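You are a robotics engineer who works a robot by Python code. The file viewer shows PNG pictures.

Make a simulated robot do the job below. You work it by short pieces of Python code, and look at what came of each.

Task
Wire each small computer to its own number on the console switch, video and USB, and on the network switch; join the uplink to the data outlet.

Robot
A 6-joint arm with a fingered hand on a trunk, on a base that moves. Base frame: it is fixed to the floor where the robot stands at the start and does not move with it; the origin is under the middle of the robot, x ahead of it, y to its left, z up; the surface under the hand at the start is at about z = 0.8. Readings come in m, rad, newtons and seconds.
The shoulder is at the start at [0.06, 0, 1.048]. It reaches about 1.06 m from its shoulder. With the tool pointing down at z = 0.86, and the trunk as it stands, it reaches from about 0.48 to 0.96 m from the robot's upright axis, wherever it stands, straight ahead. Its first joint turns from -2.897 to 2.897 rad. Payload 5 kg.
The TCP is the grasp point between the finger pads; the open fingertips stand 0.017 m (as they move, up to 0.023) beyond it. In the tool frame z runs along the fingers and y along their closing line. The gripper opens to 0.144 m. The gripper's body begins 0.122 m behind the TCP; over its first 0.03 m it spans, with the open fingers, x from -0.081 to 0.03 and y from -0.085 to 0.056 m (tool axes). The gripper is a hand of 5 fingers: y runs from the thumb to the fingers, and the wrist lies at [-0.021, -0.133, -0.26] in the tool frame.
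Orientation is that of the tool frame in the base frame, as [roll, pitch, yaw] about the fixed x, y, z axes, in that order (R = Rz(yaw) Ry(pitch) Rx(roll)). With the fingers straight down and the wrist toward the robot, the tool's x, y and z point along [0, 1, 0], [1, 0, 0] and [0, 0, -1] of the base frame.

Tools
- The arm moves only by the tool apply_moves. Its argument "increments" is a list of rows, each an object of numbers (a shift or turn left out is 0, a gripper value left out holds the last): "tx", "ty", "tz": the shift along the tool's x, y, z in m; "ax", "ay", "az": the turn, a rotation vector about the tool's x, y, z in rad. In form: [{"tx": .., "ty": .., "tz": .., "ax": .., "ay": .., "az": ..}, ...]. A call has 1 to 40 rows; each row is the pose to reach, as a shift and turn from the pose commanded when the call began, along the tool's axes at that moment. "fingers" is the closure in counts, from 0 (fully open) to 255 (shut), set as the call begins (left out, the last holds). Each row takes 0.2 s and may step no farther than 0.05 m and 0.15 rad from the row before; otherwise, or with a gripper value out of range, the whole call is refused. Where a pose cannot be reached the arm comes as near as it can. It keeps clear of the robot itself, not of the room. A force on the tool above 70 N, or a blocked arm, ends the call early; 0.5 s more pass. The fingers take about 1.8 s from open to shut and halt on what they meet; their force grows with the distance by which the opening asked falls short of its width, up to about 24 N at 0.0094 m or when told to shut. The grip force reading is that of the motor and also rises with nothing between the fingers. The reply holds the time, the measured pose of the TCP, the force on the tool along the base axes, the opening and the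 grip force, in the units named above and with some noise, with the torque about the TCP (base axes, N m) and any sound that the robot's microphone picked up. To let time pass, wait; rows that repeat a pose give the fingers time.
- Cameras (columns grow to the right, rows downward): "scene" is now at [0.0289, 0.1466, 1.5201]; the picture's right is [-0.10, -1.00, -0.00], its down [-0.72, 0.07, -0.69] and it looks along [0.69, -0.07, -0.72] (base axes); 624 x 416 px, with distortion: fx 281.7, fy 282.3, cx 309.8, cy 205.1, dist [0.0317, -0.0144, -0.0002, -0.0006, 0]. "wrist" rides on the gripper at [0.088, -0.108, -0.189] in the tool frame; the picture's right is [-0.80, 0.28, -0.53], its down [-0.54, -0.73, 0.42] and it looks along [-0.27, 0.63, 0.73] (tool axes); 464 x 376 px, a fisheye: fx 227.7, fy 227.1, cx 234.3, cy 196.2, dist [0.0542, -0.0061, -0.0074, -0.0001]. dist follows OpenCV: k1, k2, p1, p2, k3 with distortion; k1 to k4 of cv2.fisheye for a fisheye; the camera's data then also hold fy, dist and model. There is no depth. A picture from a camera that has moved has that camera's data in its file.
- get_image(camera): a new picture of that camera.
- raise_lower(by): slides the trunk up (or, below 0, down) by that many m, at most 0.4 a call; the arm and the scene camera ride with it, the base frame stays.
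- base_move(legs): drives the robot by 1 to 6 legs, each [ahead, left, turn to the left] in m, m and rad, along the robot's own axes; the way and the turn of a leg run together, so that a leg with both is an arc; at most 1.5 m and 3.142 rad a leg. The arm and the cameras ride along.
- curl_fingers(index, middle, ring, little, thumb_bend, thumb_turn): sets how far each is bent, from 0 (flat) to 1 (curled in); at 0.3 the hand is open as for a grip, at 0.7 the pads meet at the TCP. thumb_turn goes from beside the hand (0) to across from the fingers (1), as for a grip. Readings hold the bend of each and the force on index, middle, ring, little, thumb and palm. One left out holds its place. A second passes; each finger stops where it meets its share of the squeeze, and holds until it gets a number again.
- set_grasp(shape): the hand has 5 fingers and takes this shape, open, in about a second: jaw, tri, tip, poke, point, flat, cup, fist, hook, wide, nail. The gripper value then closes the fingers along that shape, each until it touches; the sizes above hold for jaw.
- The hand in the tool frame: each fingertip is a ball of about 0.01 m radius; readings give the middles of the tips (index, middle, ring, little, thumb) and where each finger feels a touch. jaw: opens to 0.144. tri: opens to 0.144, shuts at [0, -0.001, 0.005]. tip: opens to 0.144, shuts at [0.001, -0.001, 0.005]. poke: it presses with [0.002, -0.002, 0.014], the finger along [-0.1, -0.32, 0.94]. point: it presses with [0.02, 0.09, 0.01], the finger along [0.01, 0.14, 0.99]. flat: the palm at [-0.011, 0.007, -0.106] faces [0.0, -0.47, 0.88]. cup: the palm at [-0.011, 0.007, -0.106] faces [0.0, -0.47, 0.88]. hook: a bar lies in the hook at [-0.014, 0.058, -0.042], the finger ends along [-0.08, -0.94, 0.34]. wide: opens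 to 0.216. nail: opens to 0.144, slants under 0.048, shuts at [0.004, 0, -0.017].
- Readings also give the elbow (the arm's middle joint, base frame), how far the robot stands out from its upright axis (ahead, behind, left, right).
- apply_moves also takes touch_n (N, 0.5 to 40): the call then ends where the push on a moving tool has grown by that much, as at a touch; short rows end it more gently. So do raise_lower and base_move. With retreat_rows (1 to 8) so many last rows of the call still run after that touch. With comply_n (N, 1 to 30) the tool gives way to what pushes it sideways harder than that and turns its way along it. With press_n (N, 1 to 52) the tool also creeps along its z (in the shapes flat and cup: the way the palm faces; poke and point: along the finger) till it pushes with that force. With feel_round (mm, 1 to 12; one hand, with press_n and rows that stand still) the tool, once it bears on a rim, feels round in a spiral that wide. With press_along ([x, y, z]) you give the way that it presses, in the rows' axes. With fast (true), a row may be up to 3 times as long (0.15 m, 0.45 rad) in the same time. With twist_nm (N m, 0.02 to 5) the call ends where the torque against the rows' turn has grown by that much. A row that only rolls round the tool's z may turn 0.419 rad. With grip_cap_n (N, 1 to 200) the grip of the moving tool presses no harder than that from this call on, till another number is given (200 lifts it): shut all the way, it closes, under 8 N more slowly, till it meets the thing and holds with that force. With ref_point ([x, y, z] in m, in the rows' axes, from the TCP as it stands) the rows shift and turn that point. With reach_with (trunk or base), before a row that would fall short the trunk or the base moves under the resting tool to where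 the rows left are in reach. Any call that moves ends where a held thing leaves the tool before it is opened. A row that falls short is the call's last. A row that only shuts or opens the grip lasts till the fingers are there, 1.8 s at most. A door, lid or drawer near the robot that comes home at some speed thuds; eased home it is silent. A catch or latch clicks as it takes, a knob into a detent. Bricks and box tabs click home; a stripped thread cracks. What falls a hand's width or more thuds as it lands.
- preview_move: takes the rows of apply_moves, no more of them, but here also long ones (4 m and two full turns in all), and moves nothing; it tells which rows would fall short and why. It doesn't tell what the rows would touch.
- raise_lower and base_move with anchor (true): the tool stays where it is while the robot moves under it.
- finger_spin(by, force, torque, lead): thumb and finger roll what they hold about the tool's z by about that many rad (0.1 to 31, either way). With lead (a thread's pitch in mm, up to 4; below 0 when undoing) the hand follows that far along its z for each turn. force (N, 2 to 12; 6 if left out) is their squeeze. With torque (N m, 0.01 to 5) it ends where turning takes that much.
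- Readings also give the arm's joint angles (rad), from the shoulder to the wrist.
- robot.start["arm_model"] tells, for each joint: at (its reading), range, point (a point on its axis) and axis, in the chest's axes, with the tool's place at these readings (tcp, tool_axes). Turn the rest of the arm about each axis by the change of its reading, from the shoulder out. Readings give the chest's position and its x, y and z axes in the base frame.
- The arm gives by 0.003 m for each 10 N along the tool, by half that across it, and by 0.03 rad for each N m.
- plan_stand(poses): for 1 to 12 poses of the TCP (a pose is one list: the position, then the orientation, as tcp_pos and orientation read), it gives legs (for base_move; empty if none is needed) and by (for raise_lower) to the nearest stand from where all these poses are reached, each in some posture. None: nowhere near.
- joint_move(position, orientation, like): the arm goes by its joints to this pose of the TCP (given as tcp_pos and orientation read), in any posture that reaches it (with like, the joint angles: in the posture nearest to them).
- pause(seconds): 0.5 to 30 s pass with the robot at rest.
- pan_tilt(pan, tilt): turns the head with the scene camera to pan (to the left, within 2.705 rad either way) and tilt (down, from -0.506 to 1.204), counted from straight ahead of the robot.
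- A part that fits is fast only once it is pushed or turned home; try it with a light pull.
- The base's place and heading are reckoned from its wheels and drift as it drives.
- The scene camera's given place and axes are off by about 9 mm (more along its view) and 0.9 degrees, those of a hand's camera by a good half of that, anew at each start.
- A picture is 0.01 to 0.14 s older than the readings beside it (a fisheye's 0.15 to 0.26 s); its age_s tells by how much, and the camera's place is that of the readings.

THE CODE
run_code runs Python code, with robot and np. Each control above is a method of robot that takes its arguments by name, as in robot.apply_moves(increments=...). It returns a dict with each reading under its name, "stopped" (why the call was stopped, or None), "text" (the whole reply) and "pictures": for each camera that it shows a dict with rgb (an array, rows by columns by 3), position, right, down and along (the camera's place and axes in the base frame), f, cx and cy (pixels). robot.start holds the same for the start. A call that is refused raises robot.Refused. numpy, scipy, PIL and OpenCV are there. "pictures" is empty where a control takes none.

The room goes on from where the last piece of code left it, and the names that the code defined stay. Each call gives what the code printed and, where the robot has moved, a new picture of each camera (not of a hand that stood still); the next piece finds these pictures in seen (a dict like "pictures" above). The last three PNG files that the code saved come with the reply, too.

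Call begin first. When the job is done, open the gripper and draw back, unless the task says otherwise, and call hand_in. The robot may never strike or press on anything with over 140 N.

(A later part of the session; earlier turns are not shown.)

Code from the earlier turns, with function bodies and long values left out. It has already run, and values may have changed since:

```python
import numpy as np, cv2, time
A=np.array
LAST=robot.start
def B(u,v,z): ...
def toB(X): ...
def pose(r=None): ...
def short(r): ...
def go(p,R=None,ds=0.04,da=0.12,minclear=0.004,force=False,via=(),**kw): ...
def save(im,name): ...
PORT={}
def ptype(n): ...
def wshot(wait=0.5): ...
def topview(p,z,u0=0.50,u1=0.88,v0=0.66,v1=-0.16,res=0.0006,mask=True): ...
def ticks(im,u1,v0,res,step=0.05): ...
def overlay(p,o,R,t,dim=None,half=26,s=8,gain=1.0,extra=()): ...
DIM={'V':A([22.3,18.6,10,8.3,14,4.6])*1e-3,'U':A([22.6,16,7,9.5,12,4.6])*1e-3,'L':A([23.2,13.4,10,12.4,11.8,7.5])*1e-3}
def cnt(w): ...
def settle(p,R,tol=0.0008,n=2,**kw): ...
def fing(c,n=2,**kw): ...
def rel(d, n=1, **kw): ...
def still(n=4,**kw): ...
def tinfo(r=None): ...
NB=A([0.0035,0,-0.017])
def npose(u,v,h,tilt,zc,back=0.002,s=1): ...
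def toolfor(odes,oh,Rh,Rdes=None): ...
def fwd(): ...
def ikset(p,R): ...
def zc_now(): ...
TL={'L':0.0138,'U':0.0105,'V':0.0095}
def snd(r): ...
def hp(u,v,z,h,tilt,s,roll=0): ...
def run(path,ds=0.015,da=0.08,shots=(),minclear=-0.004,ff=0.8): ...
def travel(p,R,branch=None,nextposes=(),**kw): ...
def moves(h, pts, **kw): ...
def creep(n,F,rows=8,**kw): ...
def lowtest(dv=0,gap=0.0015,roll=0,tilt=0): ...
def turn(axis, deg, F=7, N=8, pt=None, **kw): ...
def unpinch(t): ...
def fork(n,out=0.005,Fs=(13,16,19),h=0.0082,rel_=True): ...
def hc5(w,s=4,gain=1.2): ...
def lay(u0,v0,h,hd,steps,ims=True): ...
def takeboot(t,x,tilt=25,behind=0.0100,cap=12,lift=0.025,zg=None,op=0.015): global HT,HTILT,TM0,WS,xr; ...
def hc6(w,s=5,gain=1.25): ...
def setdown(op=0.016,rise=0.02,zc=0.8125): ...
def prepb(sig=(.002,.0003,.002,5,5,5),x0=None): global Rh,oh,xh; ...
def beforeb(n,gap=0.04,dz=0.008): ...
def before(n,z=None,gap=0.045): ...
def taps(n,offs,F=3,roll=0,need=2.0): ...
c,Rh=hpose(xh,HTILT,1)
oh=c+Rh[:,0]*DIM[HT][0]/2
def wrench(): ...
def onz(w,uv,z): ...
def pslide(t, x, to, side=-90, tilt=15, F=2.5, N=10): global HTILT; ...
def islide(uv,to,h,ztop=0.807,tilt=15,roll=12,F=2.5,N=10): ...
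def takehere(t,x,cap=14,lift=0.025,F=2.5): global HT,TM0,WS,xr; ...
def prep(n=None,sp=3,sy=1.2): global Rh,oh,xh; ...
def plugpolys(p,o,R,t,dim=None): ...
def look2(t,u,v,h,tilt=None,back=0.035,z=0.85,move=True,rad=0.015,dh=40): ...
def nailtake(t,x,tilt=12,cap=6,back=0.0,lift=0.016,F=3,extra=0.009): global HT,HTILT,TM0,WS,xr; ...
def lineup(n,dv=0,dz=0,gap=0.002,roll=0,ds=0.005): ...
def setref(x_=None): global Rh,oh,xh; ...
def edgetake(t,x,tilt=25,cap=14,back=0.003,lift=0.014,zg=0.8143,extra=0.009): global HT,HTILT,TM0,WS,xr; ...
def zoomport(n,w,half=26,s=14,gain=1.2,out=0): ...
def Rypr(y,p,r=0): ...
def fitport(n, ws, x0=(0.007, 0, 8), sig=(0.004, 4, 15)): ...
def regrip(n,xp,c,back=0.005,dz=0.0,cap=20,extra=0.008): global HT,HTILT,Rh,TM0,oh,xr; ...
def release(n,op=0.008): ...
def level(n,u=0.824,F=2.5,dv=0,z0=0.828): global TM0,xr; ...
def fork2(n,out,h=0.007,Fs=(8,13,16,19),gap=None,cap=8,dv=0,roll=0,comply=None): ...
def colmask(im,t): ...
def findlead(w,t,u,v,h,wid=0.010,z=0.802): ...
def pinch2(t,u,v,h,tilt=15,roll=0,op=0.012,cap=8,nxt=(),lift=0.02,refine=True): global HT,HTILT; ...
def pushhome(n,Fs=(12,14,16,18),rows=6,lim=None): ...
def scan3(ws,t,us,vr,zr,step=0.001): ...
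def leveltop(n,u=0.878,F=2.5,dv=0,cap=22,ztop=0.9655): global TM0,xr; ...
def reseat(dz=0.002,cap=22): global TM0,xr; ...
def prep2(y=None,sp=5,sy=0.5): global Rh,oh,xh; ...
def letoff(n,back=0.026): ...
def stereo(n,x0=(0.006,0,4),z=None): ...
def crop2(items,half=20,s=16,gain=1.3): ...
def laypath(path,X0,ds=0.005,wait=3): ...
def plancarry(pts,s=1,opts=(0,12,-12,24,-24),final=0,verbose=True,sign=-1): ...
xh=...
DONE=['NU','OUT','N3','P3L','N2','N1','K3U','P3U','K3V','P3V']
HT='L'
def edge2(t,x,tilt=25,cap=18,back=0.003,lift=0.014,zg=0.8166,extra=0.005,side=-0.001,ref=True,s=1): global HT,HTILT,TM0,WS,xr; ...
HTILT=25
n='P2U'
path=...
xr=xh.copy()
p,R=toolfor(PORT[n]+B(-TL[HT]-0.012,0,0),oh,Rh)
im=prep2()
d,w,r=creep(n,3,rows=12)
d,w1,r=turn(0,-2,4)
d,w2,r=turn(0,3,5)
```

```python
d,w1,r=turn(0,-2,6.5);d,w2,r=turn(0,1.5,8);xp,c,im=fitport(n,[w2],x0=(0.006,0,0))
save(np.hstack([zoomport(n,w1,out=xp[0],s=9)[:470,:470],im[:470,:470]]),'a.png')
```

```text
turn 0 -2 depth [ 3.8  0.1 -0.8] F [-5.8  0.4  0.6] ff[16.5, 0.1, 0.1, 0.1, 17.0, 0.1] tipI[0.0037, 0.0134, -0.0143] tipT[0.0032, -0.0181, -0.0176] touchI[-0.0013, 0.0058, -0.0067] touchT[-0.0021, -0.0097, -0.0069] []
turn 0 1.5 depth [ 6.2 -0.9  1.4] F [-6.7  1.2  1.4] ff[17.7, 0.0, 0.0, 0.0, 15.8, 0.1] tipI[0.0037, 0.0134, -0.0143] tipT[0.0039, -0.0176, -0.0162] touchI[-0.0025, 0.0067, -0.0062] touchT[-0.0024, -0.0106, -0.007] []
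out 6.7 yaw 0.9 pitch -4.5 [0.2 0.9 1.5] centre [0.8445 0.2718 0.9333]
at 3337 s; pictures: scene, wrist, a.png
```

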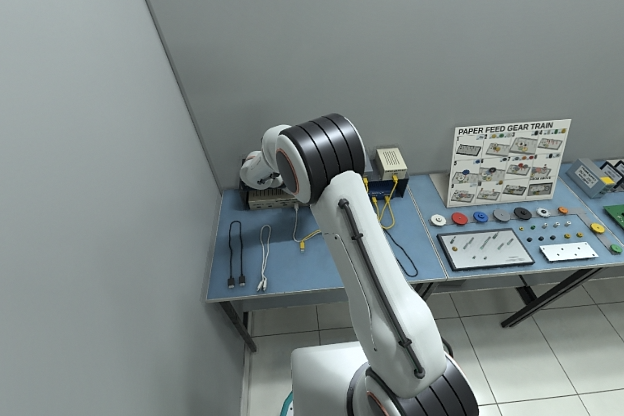

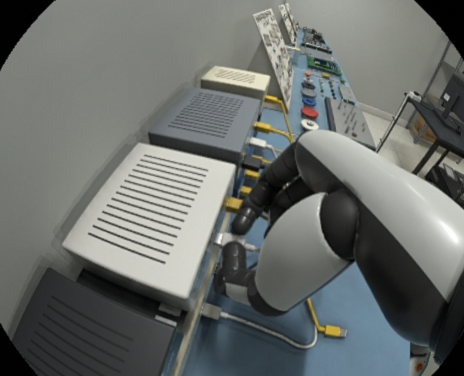

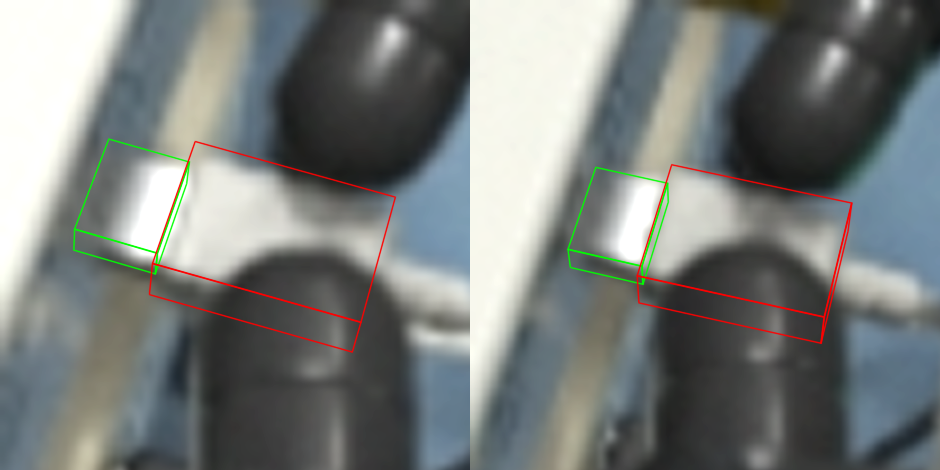

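```python
still(3,press_n=4,press_along=fwd());rel([0,0.0005,-0.0012],n=2);d,w1,r=turn(0,-1.5,6,N=5);xp,c,im1=fitport(n,[w1],x0=(0.006,0,0));d,w2,r=turn(0,1.0,6.5,N=5);xp,c,im=fitport(n,[w2],x0=(0.006,0,0))
save(np.hstack([im1,im]),'a.png')
```

```text
turn 0 -1.5 depth [ 6.   0.1 -0.3] F [-5.3 -1.1  0.7] ff[17.0, 0.0, 0.1, 0.0, 15.5, 0.0] tipI[0.0045, 0.0129, -0.0144] tipT[0.0045, -0.0175, -0.0178] touchI[-0.0013, 0.0079, -0.007] touchT[-0.002, -0.0088, -0.0059] []
out 5.8 yaw -0.7 pitch 12.8 [0.2 1.7 2.8] centre [0.8458 0.2724 0.9276]
turn 0 1.0 depth [ 6.8 -0.2 -0.2] F [-6.2 -0.2  3. ] ff[19.2, 0.1, 0.0, 0.0, 16.5, 0.0] tipI[0.0045, 0.0129, -0.0144] tipT[0.0024, -0.0165, -0.0182] touchI[-0.0009, 0.0068, -0.0071] touchT[-0.0021, -0.0086, -0.0061] []
out 5.6 yaw 0.4 pitch -0.1 [0.3 1.8 3.1] centre [0.8456 0.272  0.9318]
at 3342 s; pictures: scene, wrist, a.png
```

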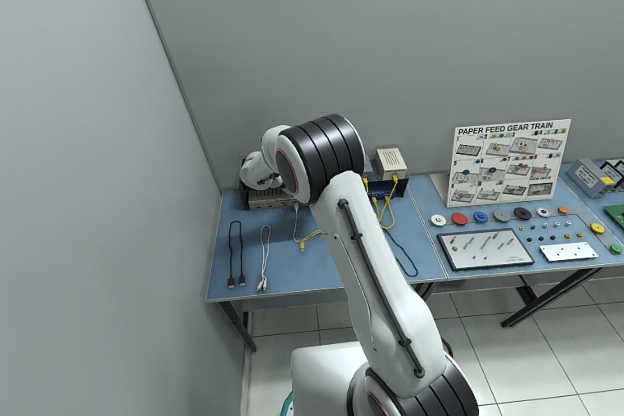

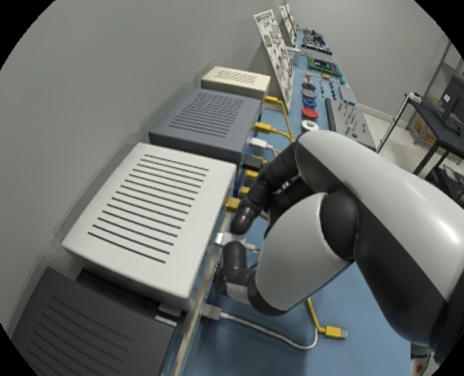

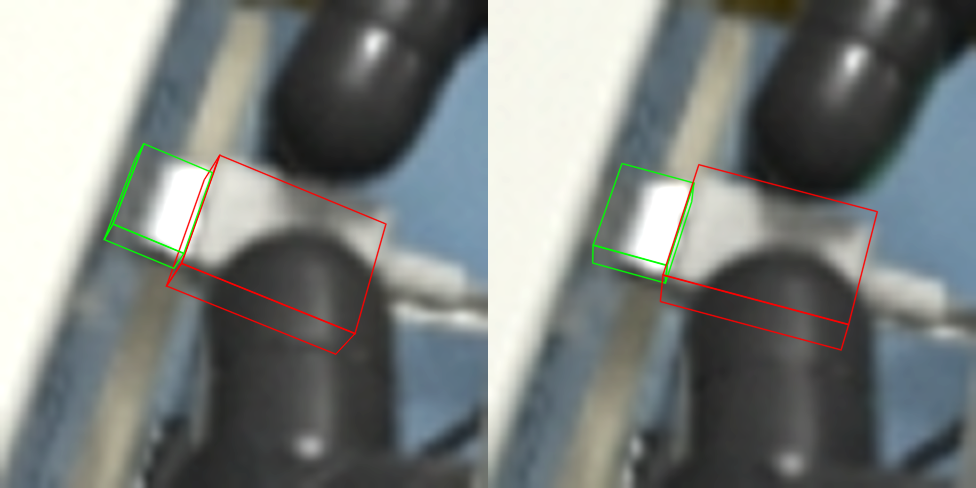

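```python
d,w1,r=turn(0,-1.5,4,N=4);xp,c,im0=letoff(n,back=0.03);xp,c,im=stereo(n);save(np.hstack([im0,im]),'a.png')
```

```text
turn 0 -1.5 depth [ 6.5 -0.1 -0.6] F [-4.1 -0.3  0.7] ff[16.9, 0.1, 0.0, 0.0, 16.1, 0.1] tipI[0.0045, 0.0129, -0.0144] tipT[0.0024, -0.0165, -0.0182] touchI[-0.0013, 0.0072, -0.0075] touchT[-0.0024, -0.0089, -0.0065] []
F [-2.9  0.4  1.4]
B[0.8478 0.272  0.9253] F[ 0.1 -0.3  0.1] w0.0165 ff0.1 st=None  ff[0.1, 0.1, 0.0, 0.0, 0.0, 0.0] tipI[0.0042, 0.0187, -0.0163] tipT[0.0032, -0.0189, -0.0177] touchINone touchTNone
out 6.1 yaw 9.7 pitch 16.1 [0.1 0.6 0.9] centre [0.8461 0.2691 0.9265]
out 6.5 yaw 0.6 pitch 0.6 [0.1 0.1 0.5] centre [0.8447 0.2719 0.9315]
out 6.7 yaw 0.6 pitch 0.5 [0.1 0.1 0.5] centre [0.8445 0.2719 0.9316]
at 3356 s; pictures: scene, wrist, a.png
```

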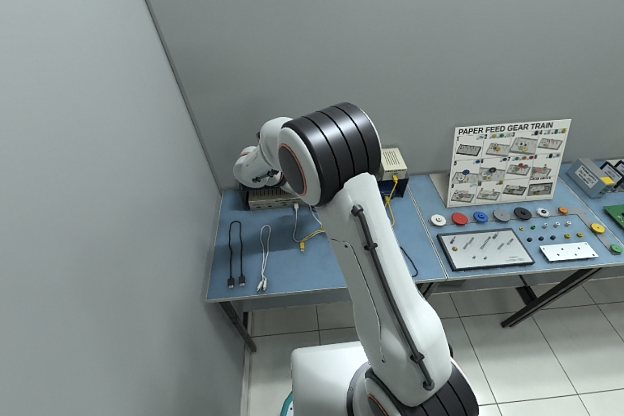

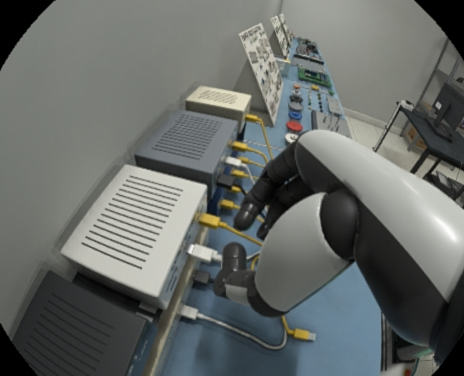

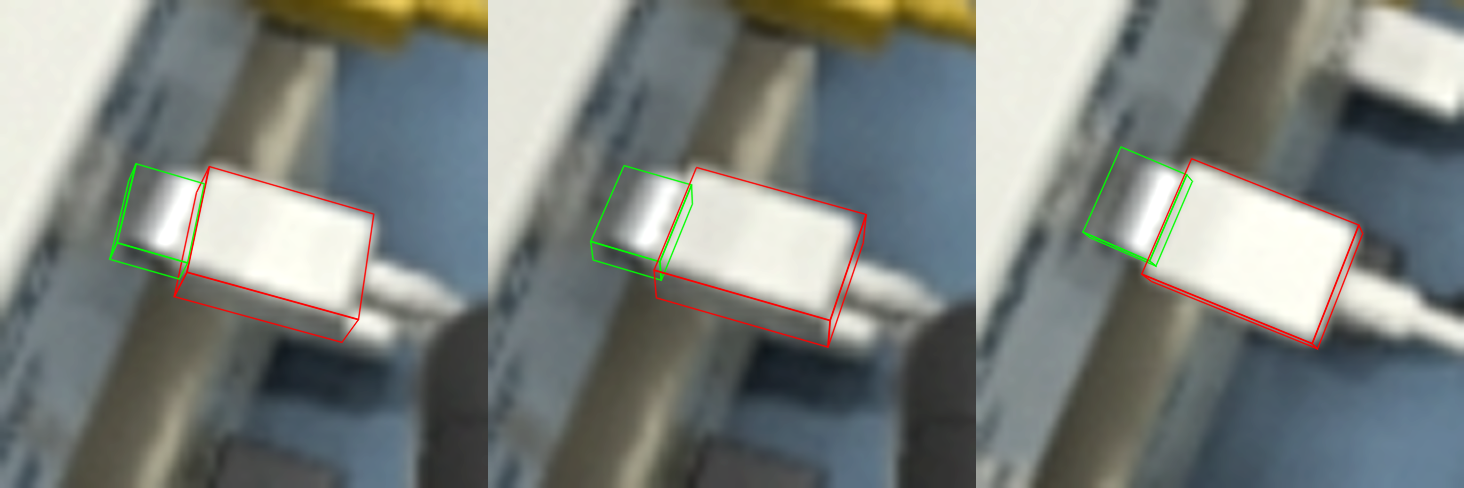

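```python
rel([-0.012,0,0],n=2);fing(cnt(0.014),n=3);got,im=fork2(n,0.0066,h=0.0062,dv=0.0006,roll=-2,Fs=(5,10,14,17,20),cap=10);print(got);save(im,'a.png')
```

```text
boot B[0.8238 0.2696 0.9218] F[ 1.7  0.3 -0.2] w0.0002 ff9.8 st=None  ff[0.0, 0.1, 0.0, 0.1, 0.0, 0.1] tipI[0.0044, 0.0068, -0.0157] tipT[0.0026, -0.0088, -0.0179] touchINone touchTNone
5 ball-rear -12.5 dz 6.5 [-0.5 -0.1  0.7] ff[0.1, 0.0, 0.0, 0.0, 0.1, 0.0] tipI[0.0044, 0.0068, -0.0157] tipT[0.0026, -0.0088, -0.0179] touchINone touchTNone []
10 ball-rear -0.8 dz 8.7 [-1.1  0.   2.3] ff[0.0, 0.0, 0.0, 0.1, 0.0, 0.0] tipI[0.0071, 0.0065, -0.0154] tipT[0.0026, -0.0088, -0.0179] touchINone touchTNone []
too far
False
at 3369 s; pictures: scene, wrist, a.png
```

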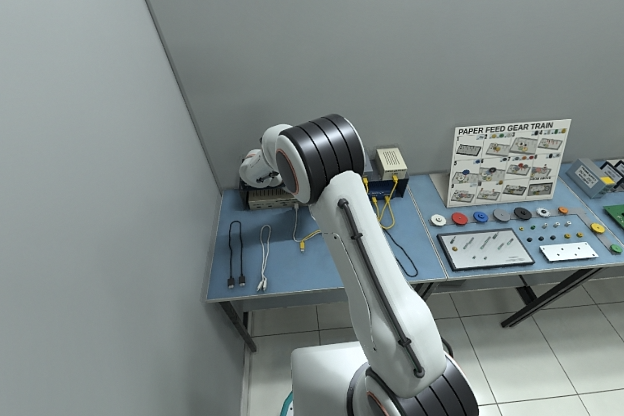

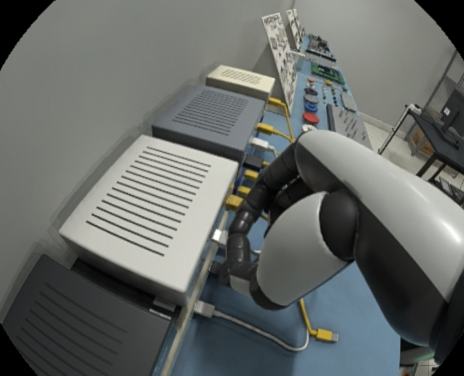

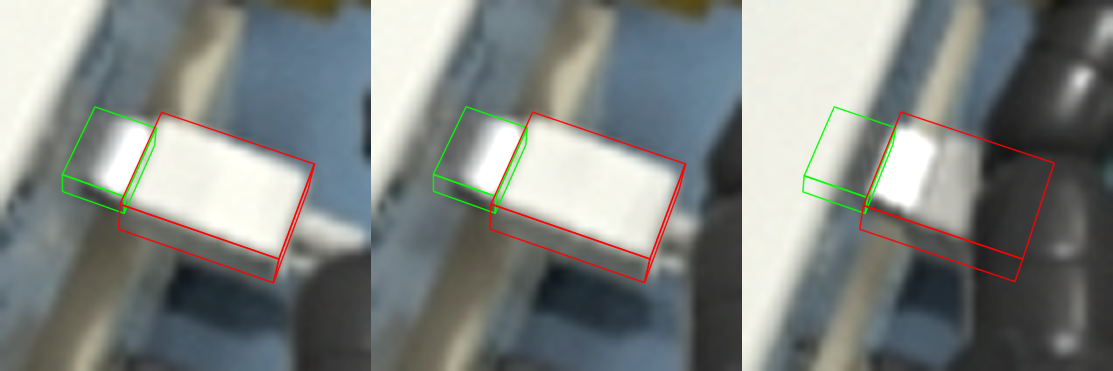

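```python
rel([0,0,0.009],n=9);still(2);print(short(LAST));w1=wshot();rel([-0.028,0,0.002],n=5);w=wshot();xp,c,im=fitport(n,[w],x0=(0.007,0,6))
save(np.hstack([cv2.resize(zoomport(n,w1,out=0.0066,s=9),im.shape[:2]),im,cv2.resize(zoomport(n,w,out=0.0066,s=9),im.shape[:2])]),'a.png')
```

```text
B[0.8431 0.2715 0.9305] F[-0.3 -0.9  0.3] w0.0002 ff10.5 st=None 
out 6.3 yaw -0.3 pitch 16.3 [0.1 0.4 0.7] centre [0.8456 0.2722 0.9264]
at 3374 s; pictures: scene, wrist, a.png
```

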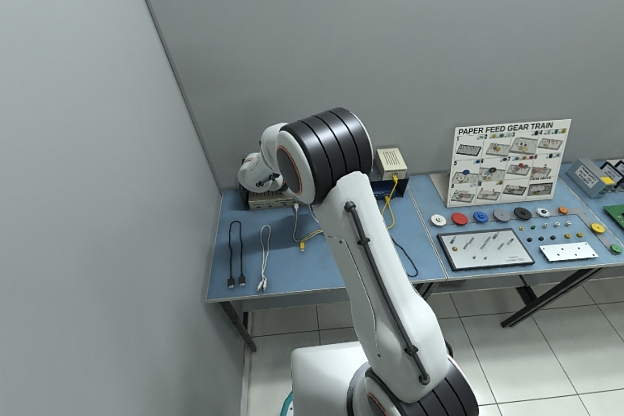

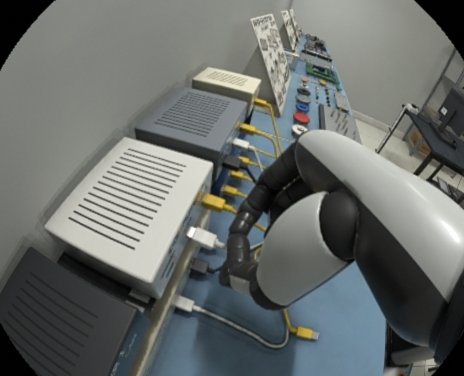

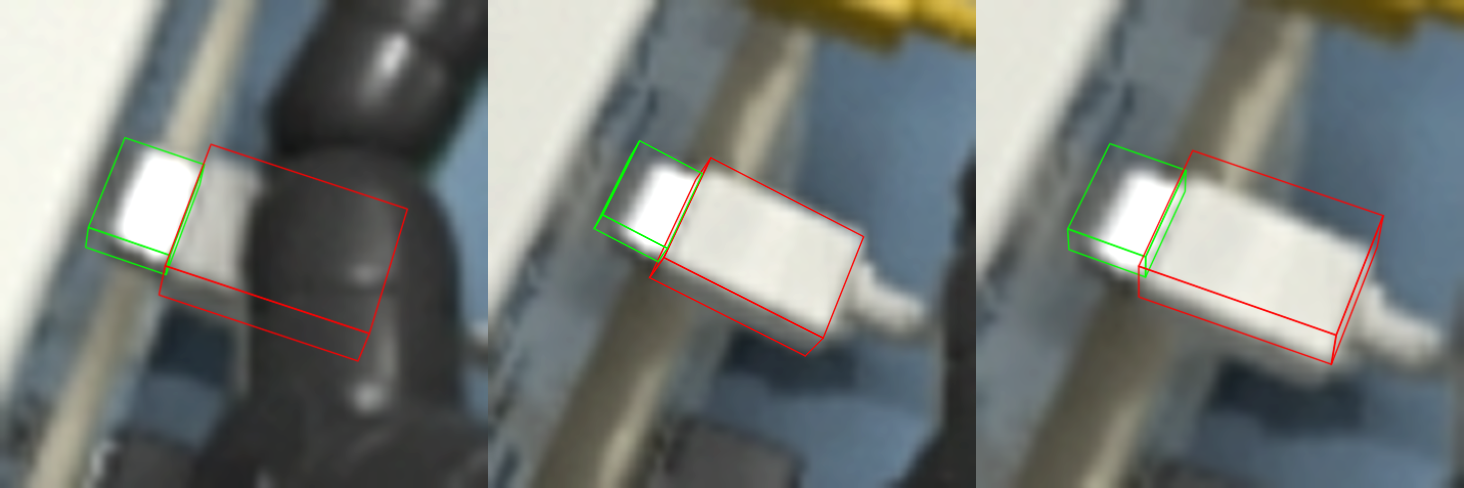

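```python
fing(cnt(0.014),n=3,grip_cap_n=200)
def stereo2(n,x0=(0.006,0,4),z=None,dv=-0.085):
    b=toB(PORT[n]);w1=wshot(0.3);z=z or b[2]+0.05
    rel([0,0,z-zc_now()],n=3);p1,R0=pose();go(*npose(0.80,b[1]+dv,0,HTILT,z,back=0));w2=wshot()
    xp,c,im=fitport(n,[w1,w2],x0=x0);xq,c,im1=fitport(n,[w2,w1],x0=xp);go(p1,R0);return xp,c,np.hstack([im1,im]),(w1,w2)
xp,c,im,ws=stereo2(n,x0=(0.0065,0,12));save(im,'a.png')
```

```text
out 7.0 yaw 1.2 pitch 18.8 [0.  0.1 0.4] centre [0.8453 0.2718 0.9254]
out 7.1 yaw 1.3 pitch 19.2 [0.  0.1 0.4] centre [0.8452 0.2717 0.9252]
off by 0.0046 0.006 time: 3379.6
tcp_pos: [0.863, 0.0414, 0.9667]
orientation: [3.109, -0.432, -0.264]
force: [-0.1, -0.5, 0.0]
torque: [0.02, -0.01, 0.02]
width: 0.0152
finger_force: 0.0
shape: nail
bend: [0.73, 0.93, 0.95, 0.96, 0.51, 1.0]
finger forces: [0.1, 0.1, 0.0, 0.0, 0.1, 0.0]
fingertips: [[0.0038, 0.018, -0.
at 3380 s; pictures: scene, wrist, a.png
```

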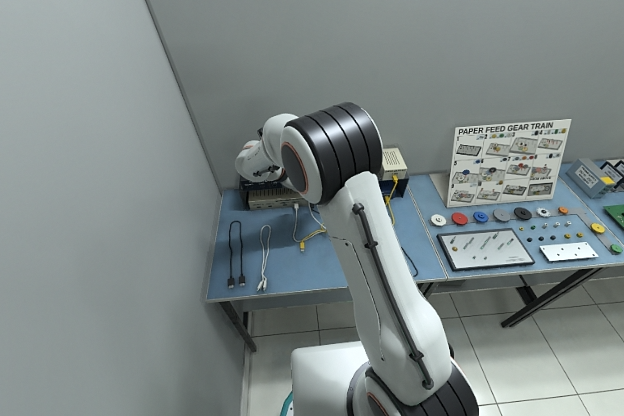

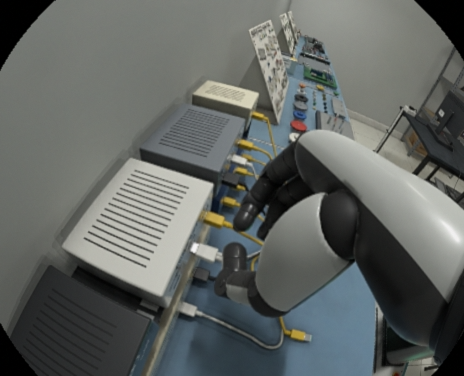

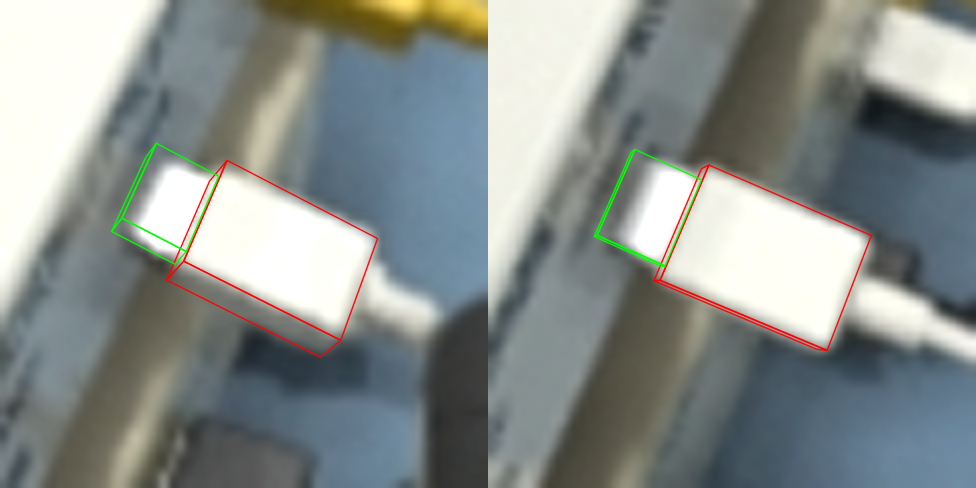

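```python
ax=A([np.cos(np.radians(19)),0,np.sin(np.radians(19))]);upv=A([-ax[2],0,ax[0]]);rear=A(c)-ax*0.0113
NBt=rear-ax*0.0128+upv*0.005;print(NBt)
fing(cnt(0.008),n=3,grip_cap_n=200)
p,R=hp(NBt[0]-0.001,NBt[1]-0.0005,0.955,-10,30,1,-6);go(p,R,ds=0.006,minclear=-0.004);settle(p,R)
p,R=hp(NBt[0]-0.001,NBt[1]-0.0005,0.937,-10,30,1,-6);go(p,R,ds=0.004,minclear=-0.004);settle(p,R);print(short(LAST),tinfo())
w=wshot();R_=Rypr(xp[1],xp[2]);o=B(*c)+R_[:,0]*DIM['U'][0]/2
save(overlay(w,o,R_,'U',gain=1.0,half=45,s=9),'a.png')
```

```text
[0.8208 0.2717 0.9221]
B[0.8249 0.2679 0.9211] F[-0.2  0.4  1.2] w0.0074 ff0.1 st=None  ff[0.0, 0.0, 0.0, 0.0, 0.1, 0.0] tipI[0.0051, 0.0155, -0.0148] tipT[0.003, -0.0146, -0.0179] touchINone touchTNone
at 3387 s; pictures: scene, wrist, a.png
```

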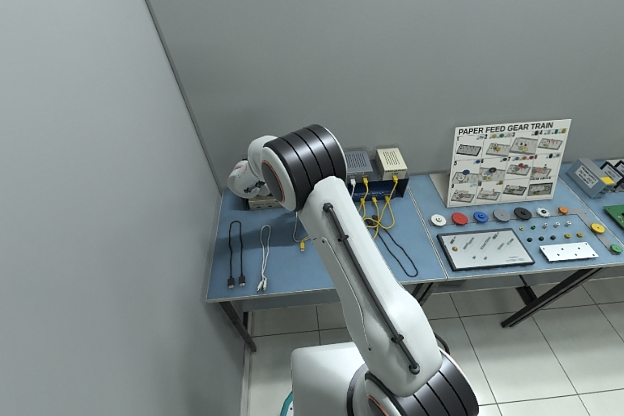

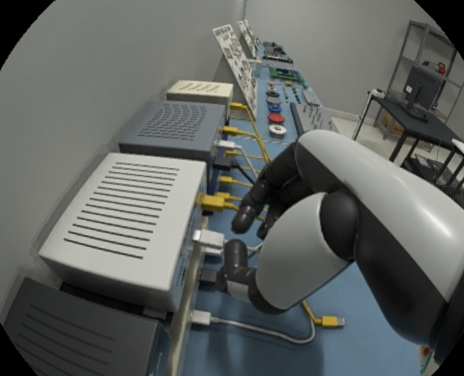

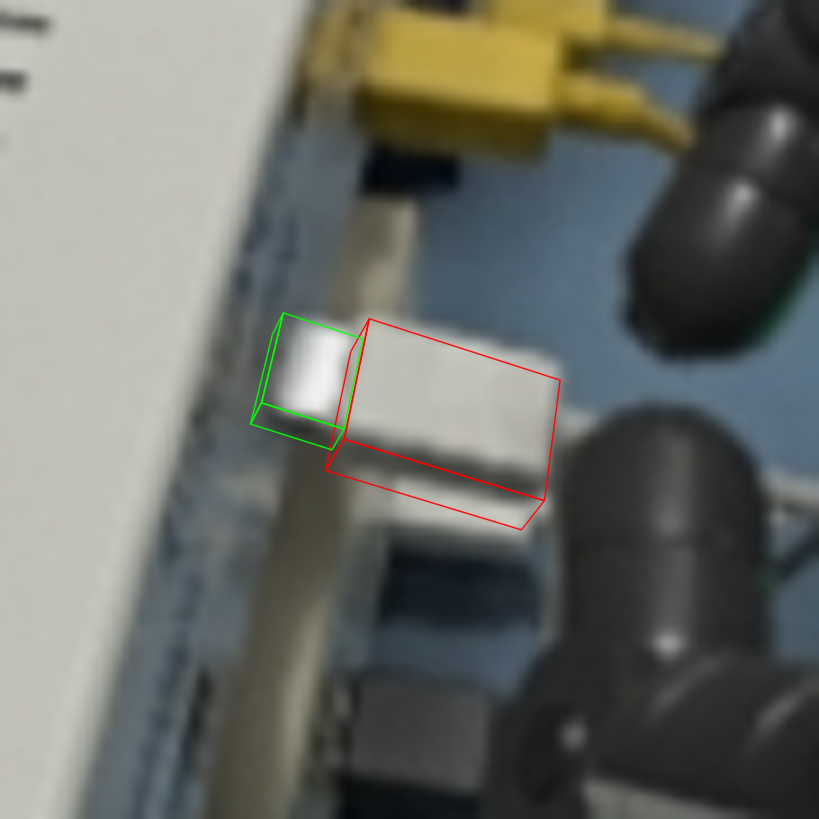

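```python
xq,cq,im1=fitport(n,[w],x0=(0.007,0,13),sig=(.004,1,15));xq2,cq2,im2=fitport(n,[ws[1],w],x0=(0.007,0,13));xq3,cq3,im3=fitport(n,[w,ws[1]],x0=(0.007,0,13))
save(np.hstack([im1,im2,im3]),'a.png')
```

```text
out 6.2 yaw 2.4 pitch 11.5 [0.1 0.5 0.8] centre [0.8454 0.2713 0.9279]
out 7.2 yaw 0.4 pitch 8.4 [0.1 0.1 0.4] centre [0.8442 0.272  0.9288]
out 7.2 yaw 0.4 pitch 8.4 [0.1 0.1 0.4] centre [0.8442 0.272  0.9288]
at 3387 s; pictures: a.png
```

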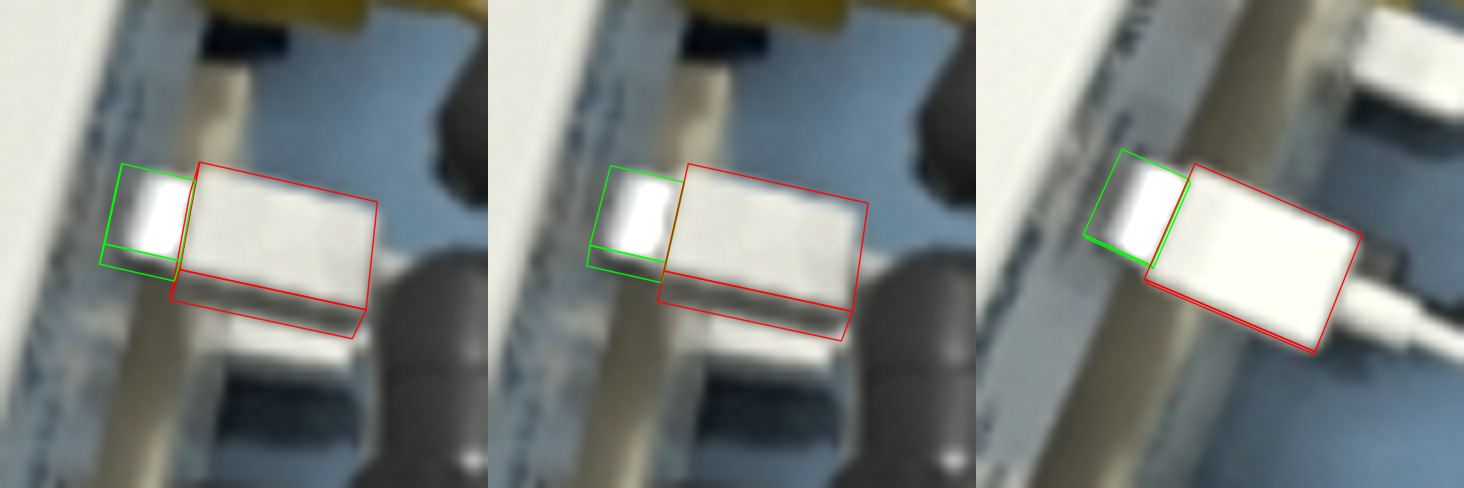

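```python
xp,c=xq2,cq2
X=toB(pose()[0]+pose()[1]@NB);print(X)
rel([0.8198-X[0],0.2716-X[1],0],n=1);rel([0,0,0.9262-X[2]],n=8,touch_n=2);r=still(3);print(toB(pose()[0]+pose()[1]@NB),short(LAST),r['mean force'],tinfo());w1=wshot()
R_=Rypr(xp[1],xp[2]);o=B(*c)+R_[:,0]*DIM['U'][0]/2
save(overlay(w1,o,R_,'U',gain=1.0,half=45,s=8),'a.png')
```

```text
[0.8198 0.2705 0.9375]
[0.8201 0.2733 0.9258] B[0.8252 0.2706 0.9094] F[-0.8  0.4  0. ] w0.0074 ff0.0 st=None  [0.16, -0.34, 0.0] ff[0.0, 0.1, 0.1, 0.1, 0.0, 0.0] tipI[0.0051, 0.0155, -0.0148] tipT[0.003, -0.0146, -0.0179] touchINone touchTNone
at 3390 s; pictures: scene, wrist, a.png
```

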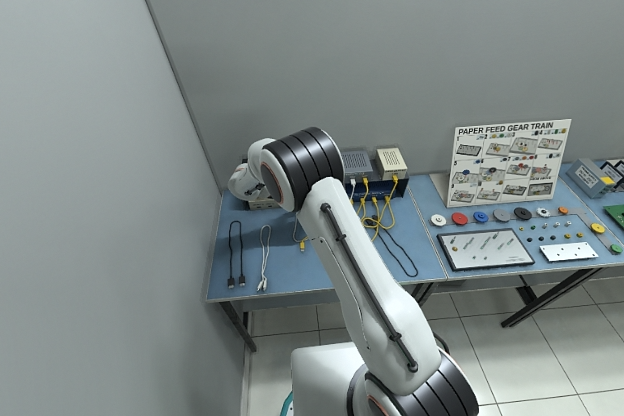

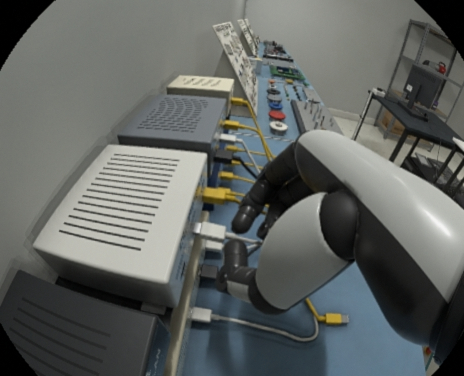

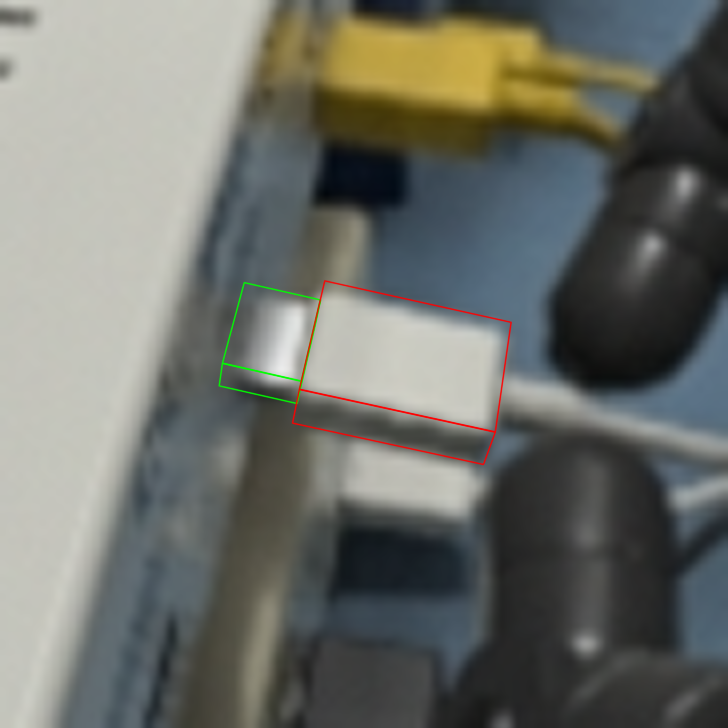

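```python
rel([0.001,-0.0008,0]);r=still(6,fingers=255,grip_cap_n=8);print(short(r),tinfo());w1=wshot()
ims=[zoomport(n,w1,out=0.007,s=8)]
if r['finger forces'][0]>2:
    X=toB(pose()[0]+pose()[1]@NB)
    p,R=hp(X[0]+0.0005,0.2718,0.9317+0.001,-4,27,1,-4);go(p,R,ds=0.001,da=0.02,minclear=-0.004);print(toB(pose()[0]+pose()[1]@NB),short(LAST),tinfo());w2=wshot();ims.append(zoomport(n,w2,out=0.007,s=8))
    xq,cq,im1=fitport(n,[w2],x0=(0.007,0,2),sig=(.004,1,15))
save(np.hstack(ims),'a.png')
```

```text
B[0.826  0.2691 0.9086] F[-1.6 -0.   0.2] w0.0000 ff7.8 st=None  ff[6.4, 0.0, 0.0, 0.0, 6.4, 0.0] tipI[0.0048, 0.0114, -0.015] tipT[0.0033, -0.0111, -0.0179] touchI[0.0071, 0.0033, -0.0149] touchT[0.0057, -0.0031, -0.0164]
[0.8205 0.2728 0.9322] B[0.825  0.2714 0.9155] F[-3.9 -0.6 -0.8] w0.0001 ff8.0 st=None  ff[7.8, 0.1, 0.1, 0.0, 6.7, 0.1] tipI[0.0048, 0.0114, -0.015] tipT[0.0033, -0.0111, -0.0179] touchI[0.0071, 0.0035, -0.0148] touchT[0.0057, -0.0026, -0.0164]
out 7.7 yaw 0.1 pitch -5.0 [0.1 0.5 0.8] centre [0.8436 0.2721 0.9335]
at 3396 s; pictures: scene, wrist, a.png
```

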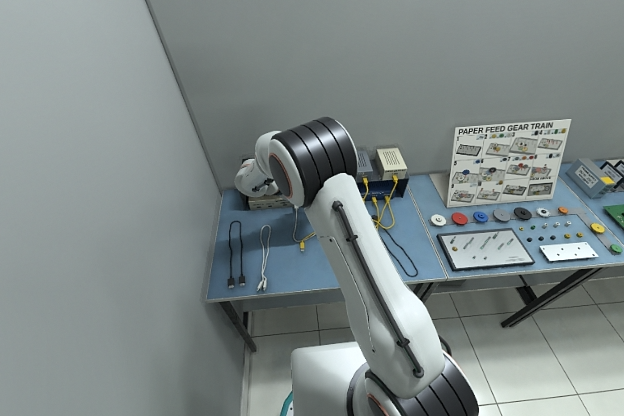

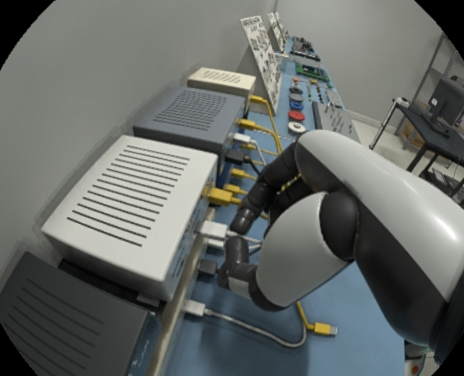

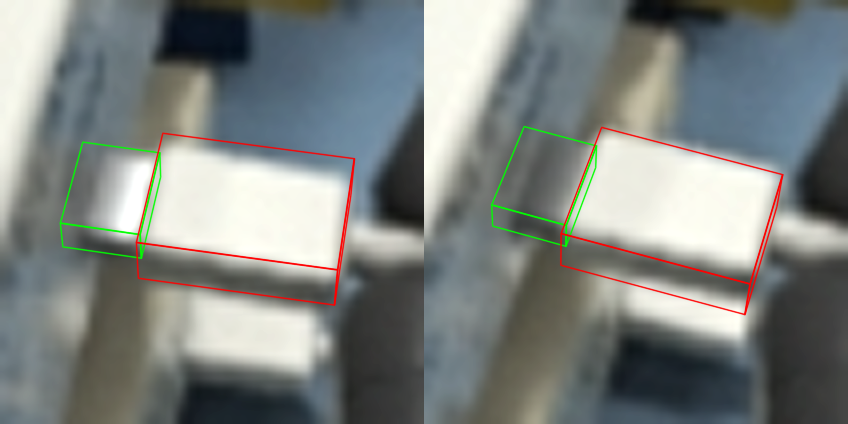

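```python
def pushhome(n,Fs=(6,10,14,17,20),cap=12):
    t=ptype(n);b=toB(PORT[n]);useat=0.8625-DIM[t][0];got=False;ims=[]
    for F in Fs:
        r=still(6,press_n=F,press_along=fwd(),grip_cap_n=cap);X=toB(pose()[0]+pose()[1]@NB);print(F,'ball-rear %.1f dv %.1f dz %.1f'%((X[0]-useat)*1000,(X[1]-b[1])*1000,(X[2]-b[2])*1000),np.round(toB(A(r.get('mean force',r['force']))),1),tinfo(),snd(r))
        ims.append(zoomport(n,wshot(0.3),s=6))
        if snd(r): got=True;break
        if X[0]>useat-0.006 or r['finger forces'][0]<2: print('too far');break
    return got,np.hstack(ims)
def leave(n):
    t=ptype(n);useat=0.8625-DIM[t][0]
    r=still(4,press_n=14,press_along=fwd());print('ball-rear %.1f'%((toB(pose()[0]+pose()[1]@NB)[0]-useat)*1000),snd(r))
    still(3,press_n=1,press_along=fwd());r=moves(0,[(0,0,0),(-0.001,-0.001,0.002),(-0.002,-0.001,0.005),(-0.003,-0.001,0.012),(-0.004,-0.001,0.02)],fingers=cnt(0.014),grip_cap_n=200)
    r=rel([-0.025,0,0.005],n=3);xp,c,im=fitport(n,[wshot()],x0=(0.001,0,0));return im
rel([0,-0.0005,-0.0007]);got,im=pushhome(n,Fs=(6,10,13));save(im,'a.png');print(got)
```

```text
6 ball-rear -18.4 dv -0.7 dz 1.9 [-5.2 -0.2 -0.1] ff[10.1, 0.1, 0.0, 0.0, 9.6, 0.1] tipI[0.0048, 0.0107, -0.0165] tipT[0.0033, -0.0111, -0.0179] touchI[0.006, 0.003, -0.0157] touchT[0.0058, -0.0031, -0.017] []
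10 ball-rear -16.9 dv -1.1 dz 1.2 [-7.5 -0.6  0.2] ff[11.5, 0.0, 0.1, 0.0, 10.7, 0.0] tipI[0.0048, 0.0107, -0.0165] tipT[0.0014, -0.0104, -0.0182] touchI[0.006, 0.0032, -0.0167] touchT[0.0052, -0.0027, -0.017] []
13 ball-rear -14.1 dv -1.4 dz 1.0 [-10.   -0.8  -0.2] ff[13.1, 0.0, 0.0, 0.0, 12.1, 0.1] tipI[0.0049, 0.0118, -0.0151] tipT[0.0011, -0.0111, -0.0182] touchI[0.0049, 0.0034, -0.0148] touchT[0.0032, -0.0027, -0.0176] []
False
at 3402 s; pictures: scene, wrist, a.png
```

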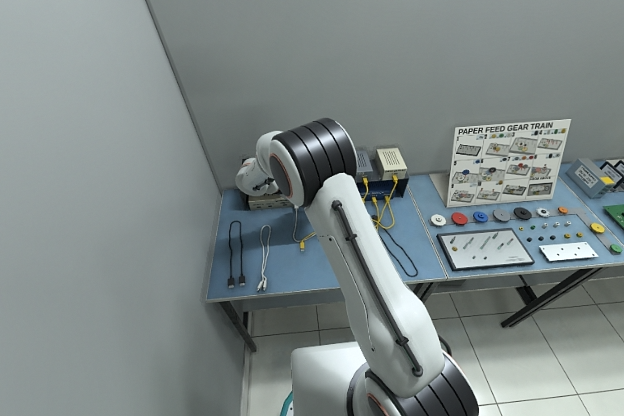

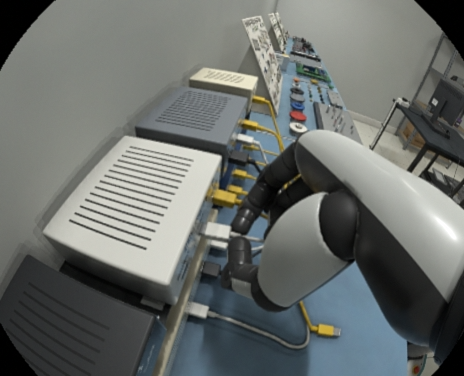

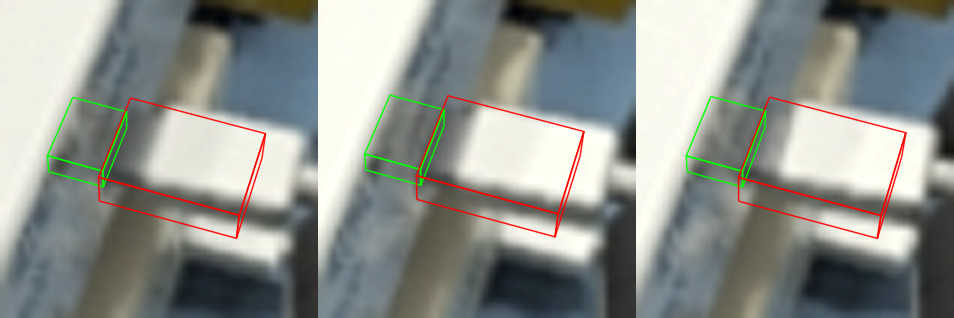

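```python
rel([0,0.001,-0.001]);got,im=pushhome(n,Fs=(14,17,20),cap=14);print(got)
if got: im2=leave(n);im=np.hstack([im,cv2.resize(im2,(im.shape[0],im.shape[0]))])
save(im,'a.png')
```

```text
14 ball-rear -12.0 dv 1.0 dz 0.5 [-13.   -1.5  -0. ] ff[15.5, 0.0, 0.0, 0.0, 13.0, 0.0] tipI[0.0049, 0.0118, -0.0151] tipT[0.0006, -0.0095, -0.0187] touchI[0.0064, 0.0044, -0.0167] touchT[0.0033, -0.0021, -0.0175] []
17 ball-rear -9.7 dv 0.2 dz -1.4 [-12.1  -1.5   0.1] ff[16.4, 0.1, 0.0, 0.1, 13.5, 0.0] tipI[0.0049, 0.0118, -0.0151] tipT[-0.0001, -0.0096, -0.0194] touchI[0.0065, 0.0058, -0.0157] touchT[0.0032, -0.0023, -0.0181] ['heard: snap']
True
ball-rear -9.6 []
out 1.2 yaw 0.2 pitch -3.1 [0.2 1.2 1.8] centre [0.85   0.2721 0.9325]
at 3413 s; pictures: scene, wrist, a.png
```

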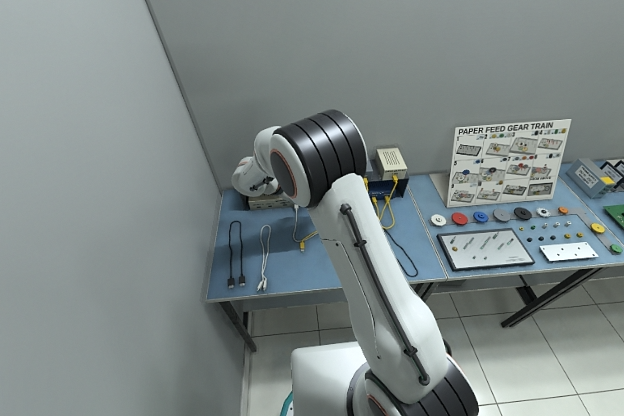

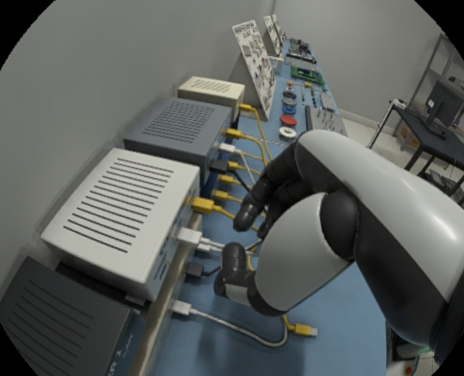

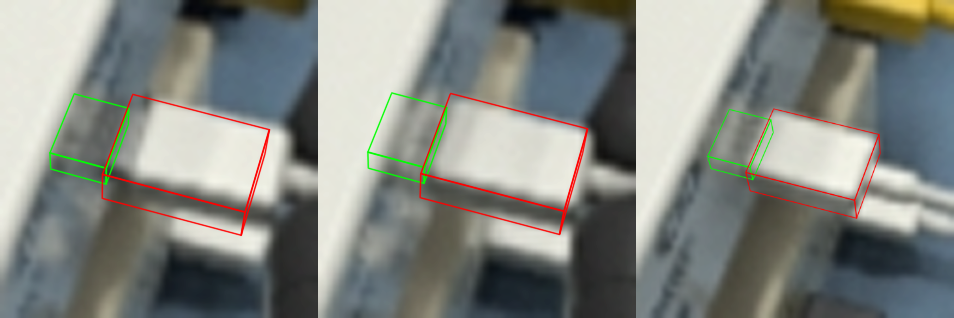

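```python
DONE.append('P2U');rel([-0.03,0,0.04],n=3)
travel(*npose(0.66,-0.10,55,15,0.95));w=wshot();wS2=w
save(ticks(topview(w,0.805,0.49,0.88,0.28,-0.18,0.0004),0.88,0.28,0.0004),'a.png'); print(LAST['joint angles'])
```

```text
jmove B[ 0.6604 -0.1001  0.9329] F[ 0.3 -0.2  1.2] w0.0137 ff0.0 st=None  [0.703, 0.339, 0.0, 2.217, 1.712, 0.302, -1.775]
[0.705, 0.339, 0.0, 2.224, 1.772, 0.304, -1.833]
at 3420 s; pictures: scene, wrist, a.png
```

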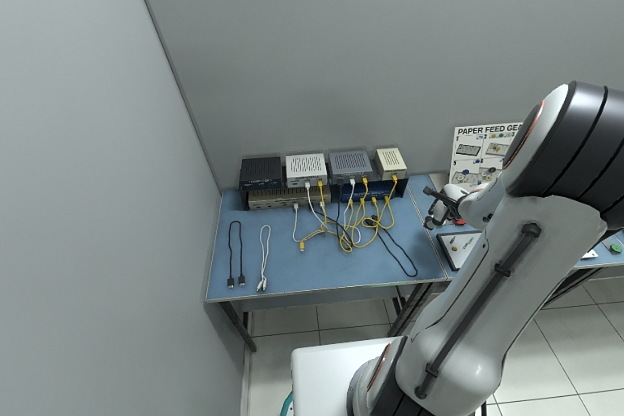

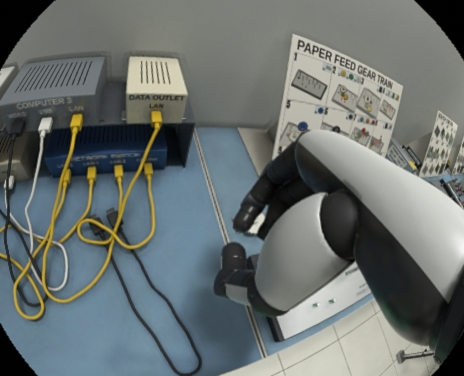

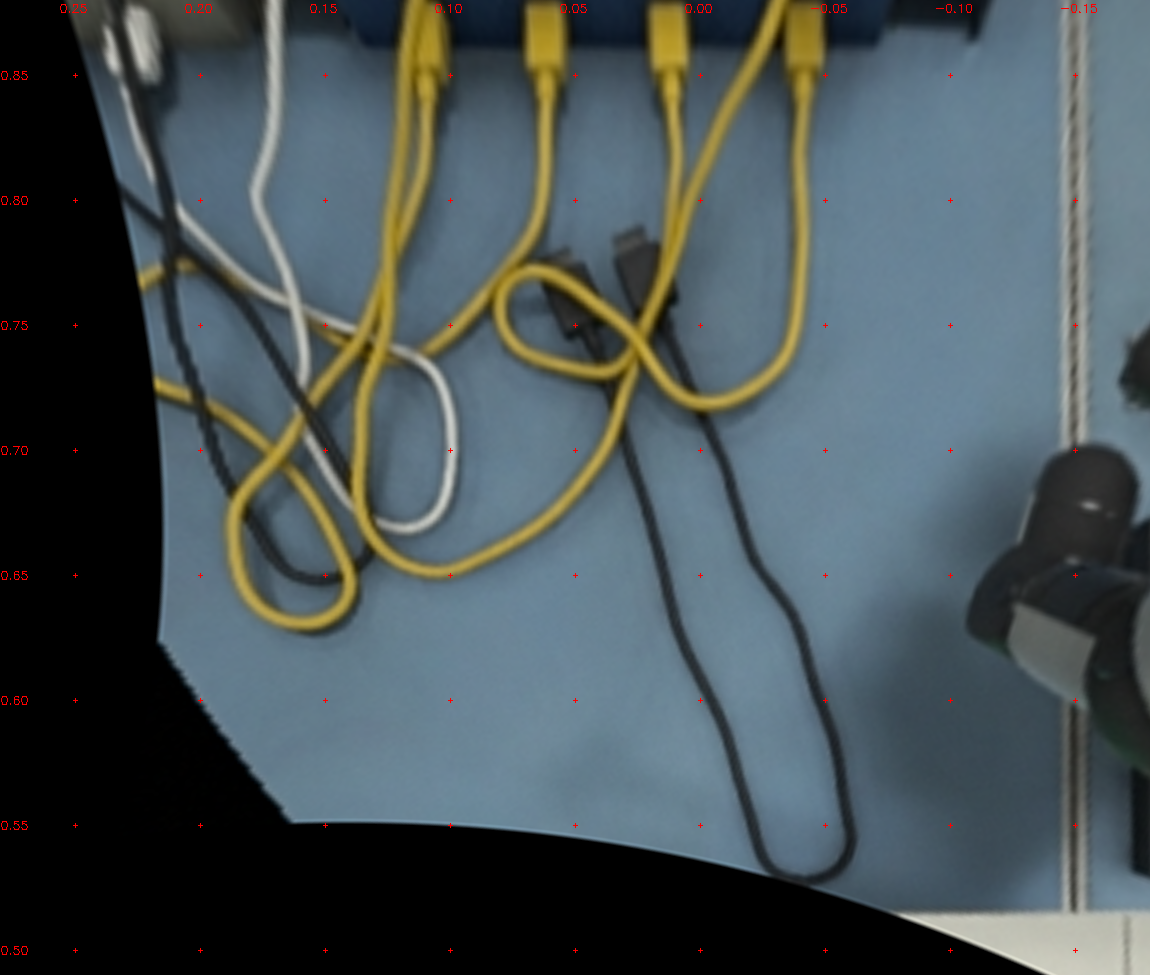

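```python
for (u,v) in [(0.675,-0.016),(0.55,-0.085)]:
    print([np.round(q,2).tolist() for q in ikset(*hp(u,v,0.815,18,15,1,7))])
im=pinch2('V',0.675,-0.016,15,tilt=15,roll=7,op=0.012,cap=8,lift=0.006,nxt=[hp(0.55,-0.085,0.818,22,15,1,7)]);save(im,'a.png')
```

```text
[[0.3, 0.64, 0.0, 2.22, 1.1, -0.43, 0.15]]
[[0.63, 0.55, 0.0, 2.46, 0.46, -0.52, 0.55]]
lead [ 0.6754 -0.0176] 16.5 1.6
down zc 0.8126 ff[2.0, 0.0, 0.1, 0.0, 0.0, 0.1] tipI[0.0039, 0.0163, -0.0158] tipT[0.0029, -0.0165, -0.018] touchI[-0.0022, 0.0215, -0.0084] touchTNone
shut B[ 0.6758 -0.016   0.7947] F[-0.2  0.3  1.5] w0.0001 ff7.8 st=None  ff[0.1, 0.0, 0.0, 0.0, 0.0, 0.0] tipI[0.0057, 0.0071, -0.0145] tipT[0.0033, -0.0113, -0.0173] touchINone touchTNone
at 3435 s; pictures: scene, wrist, a.png
```

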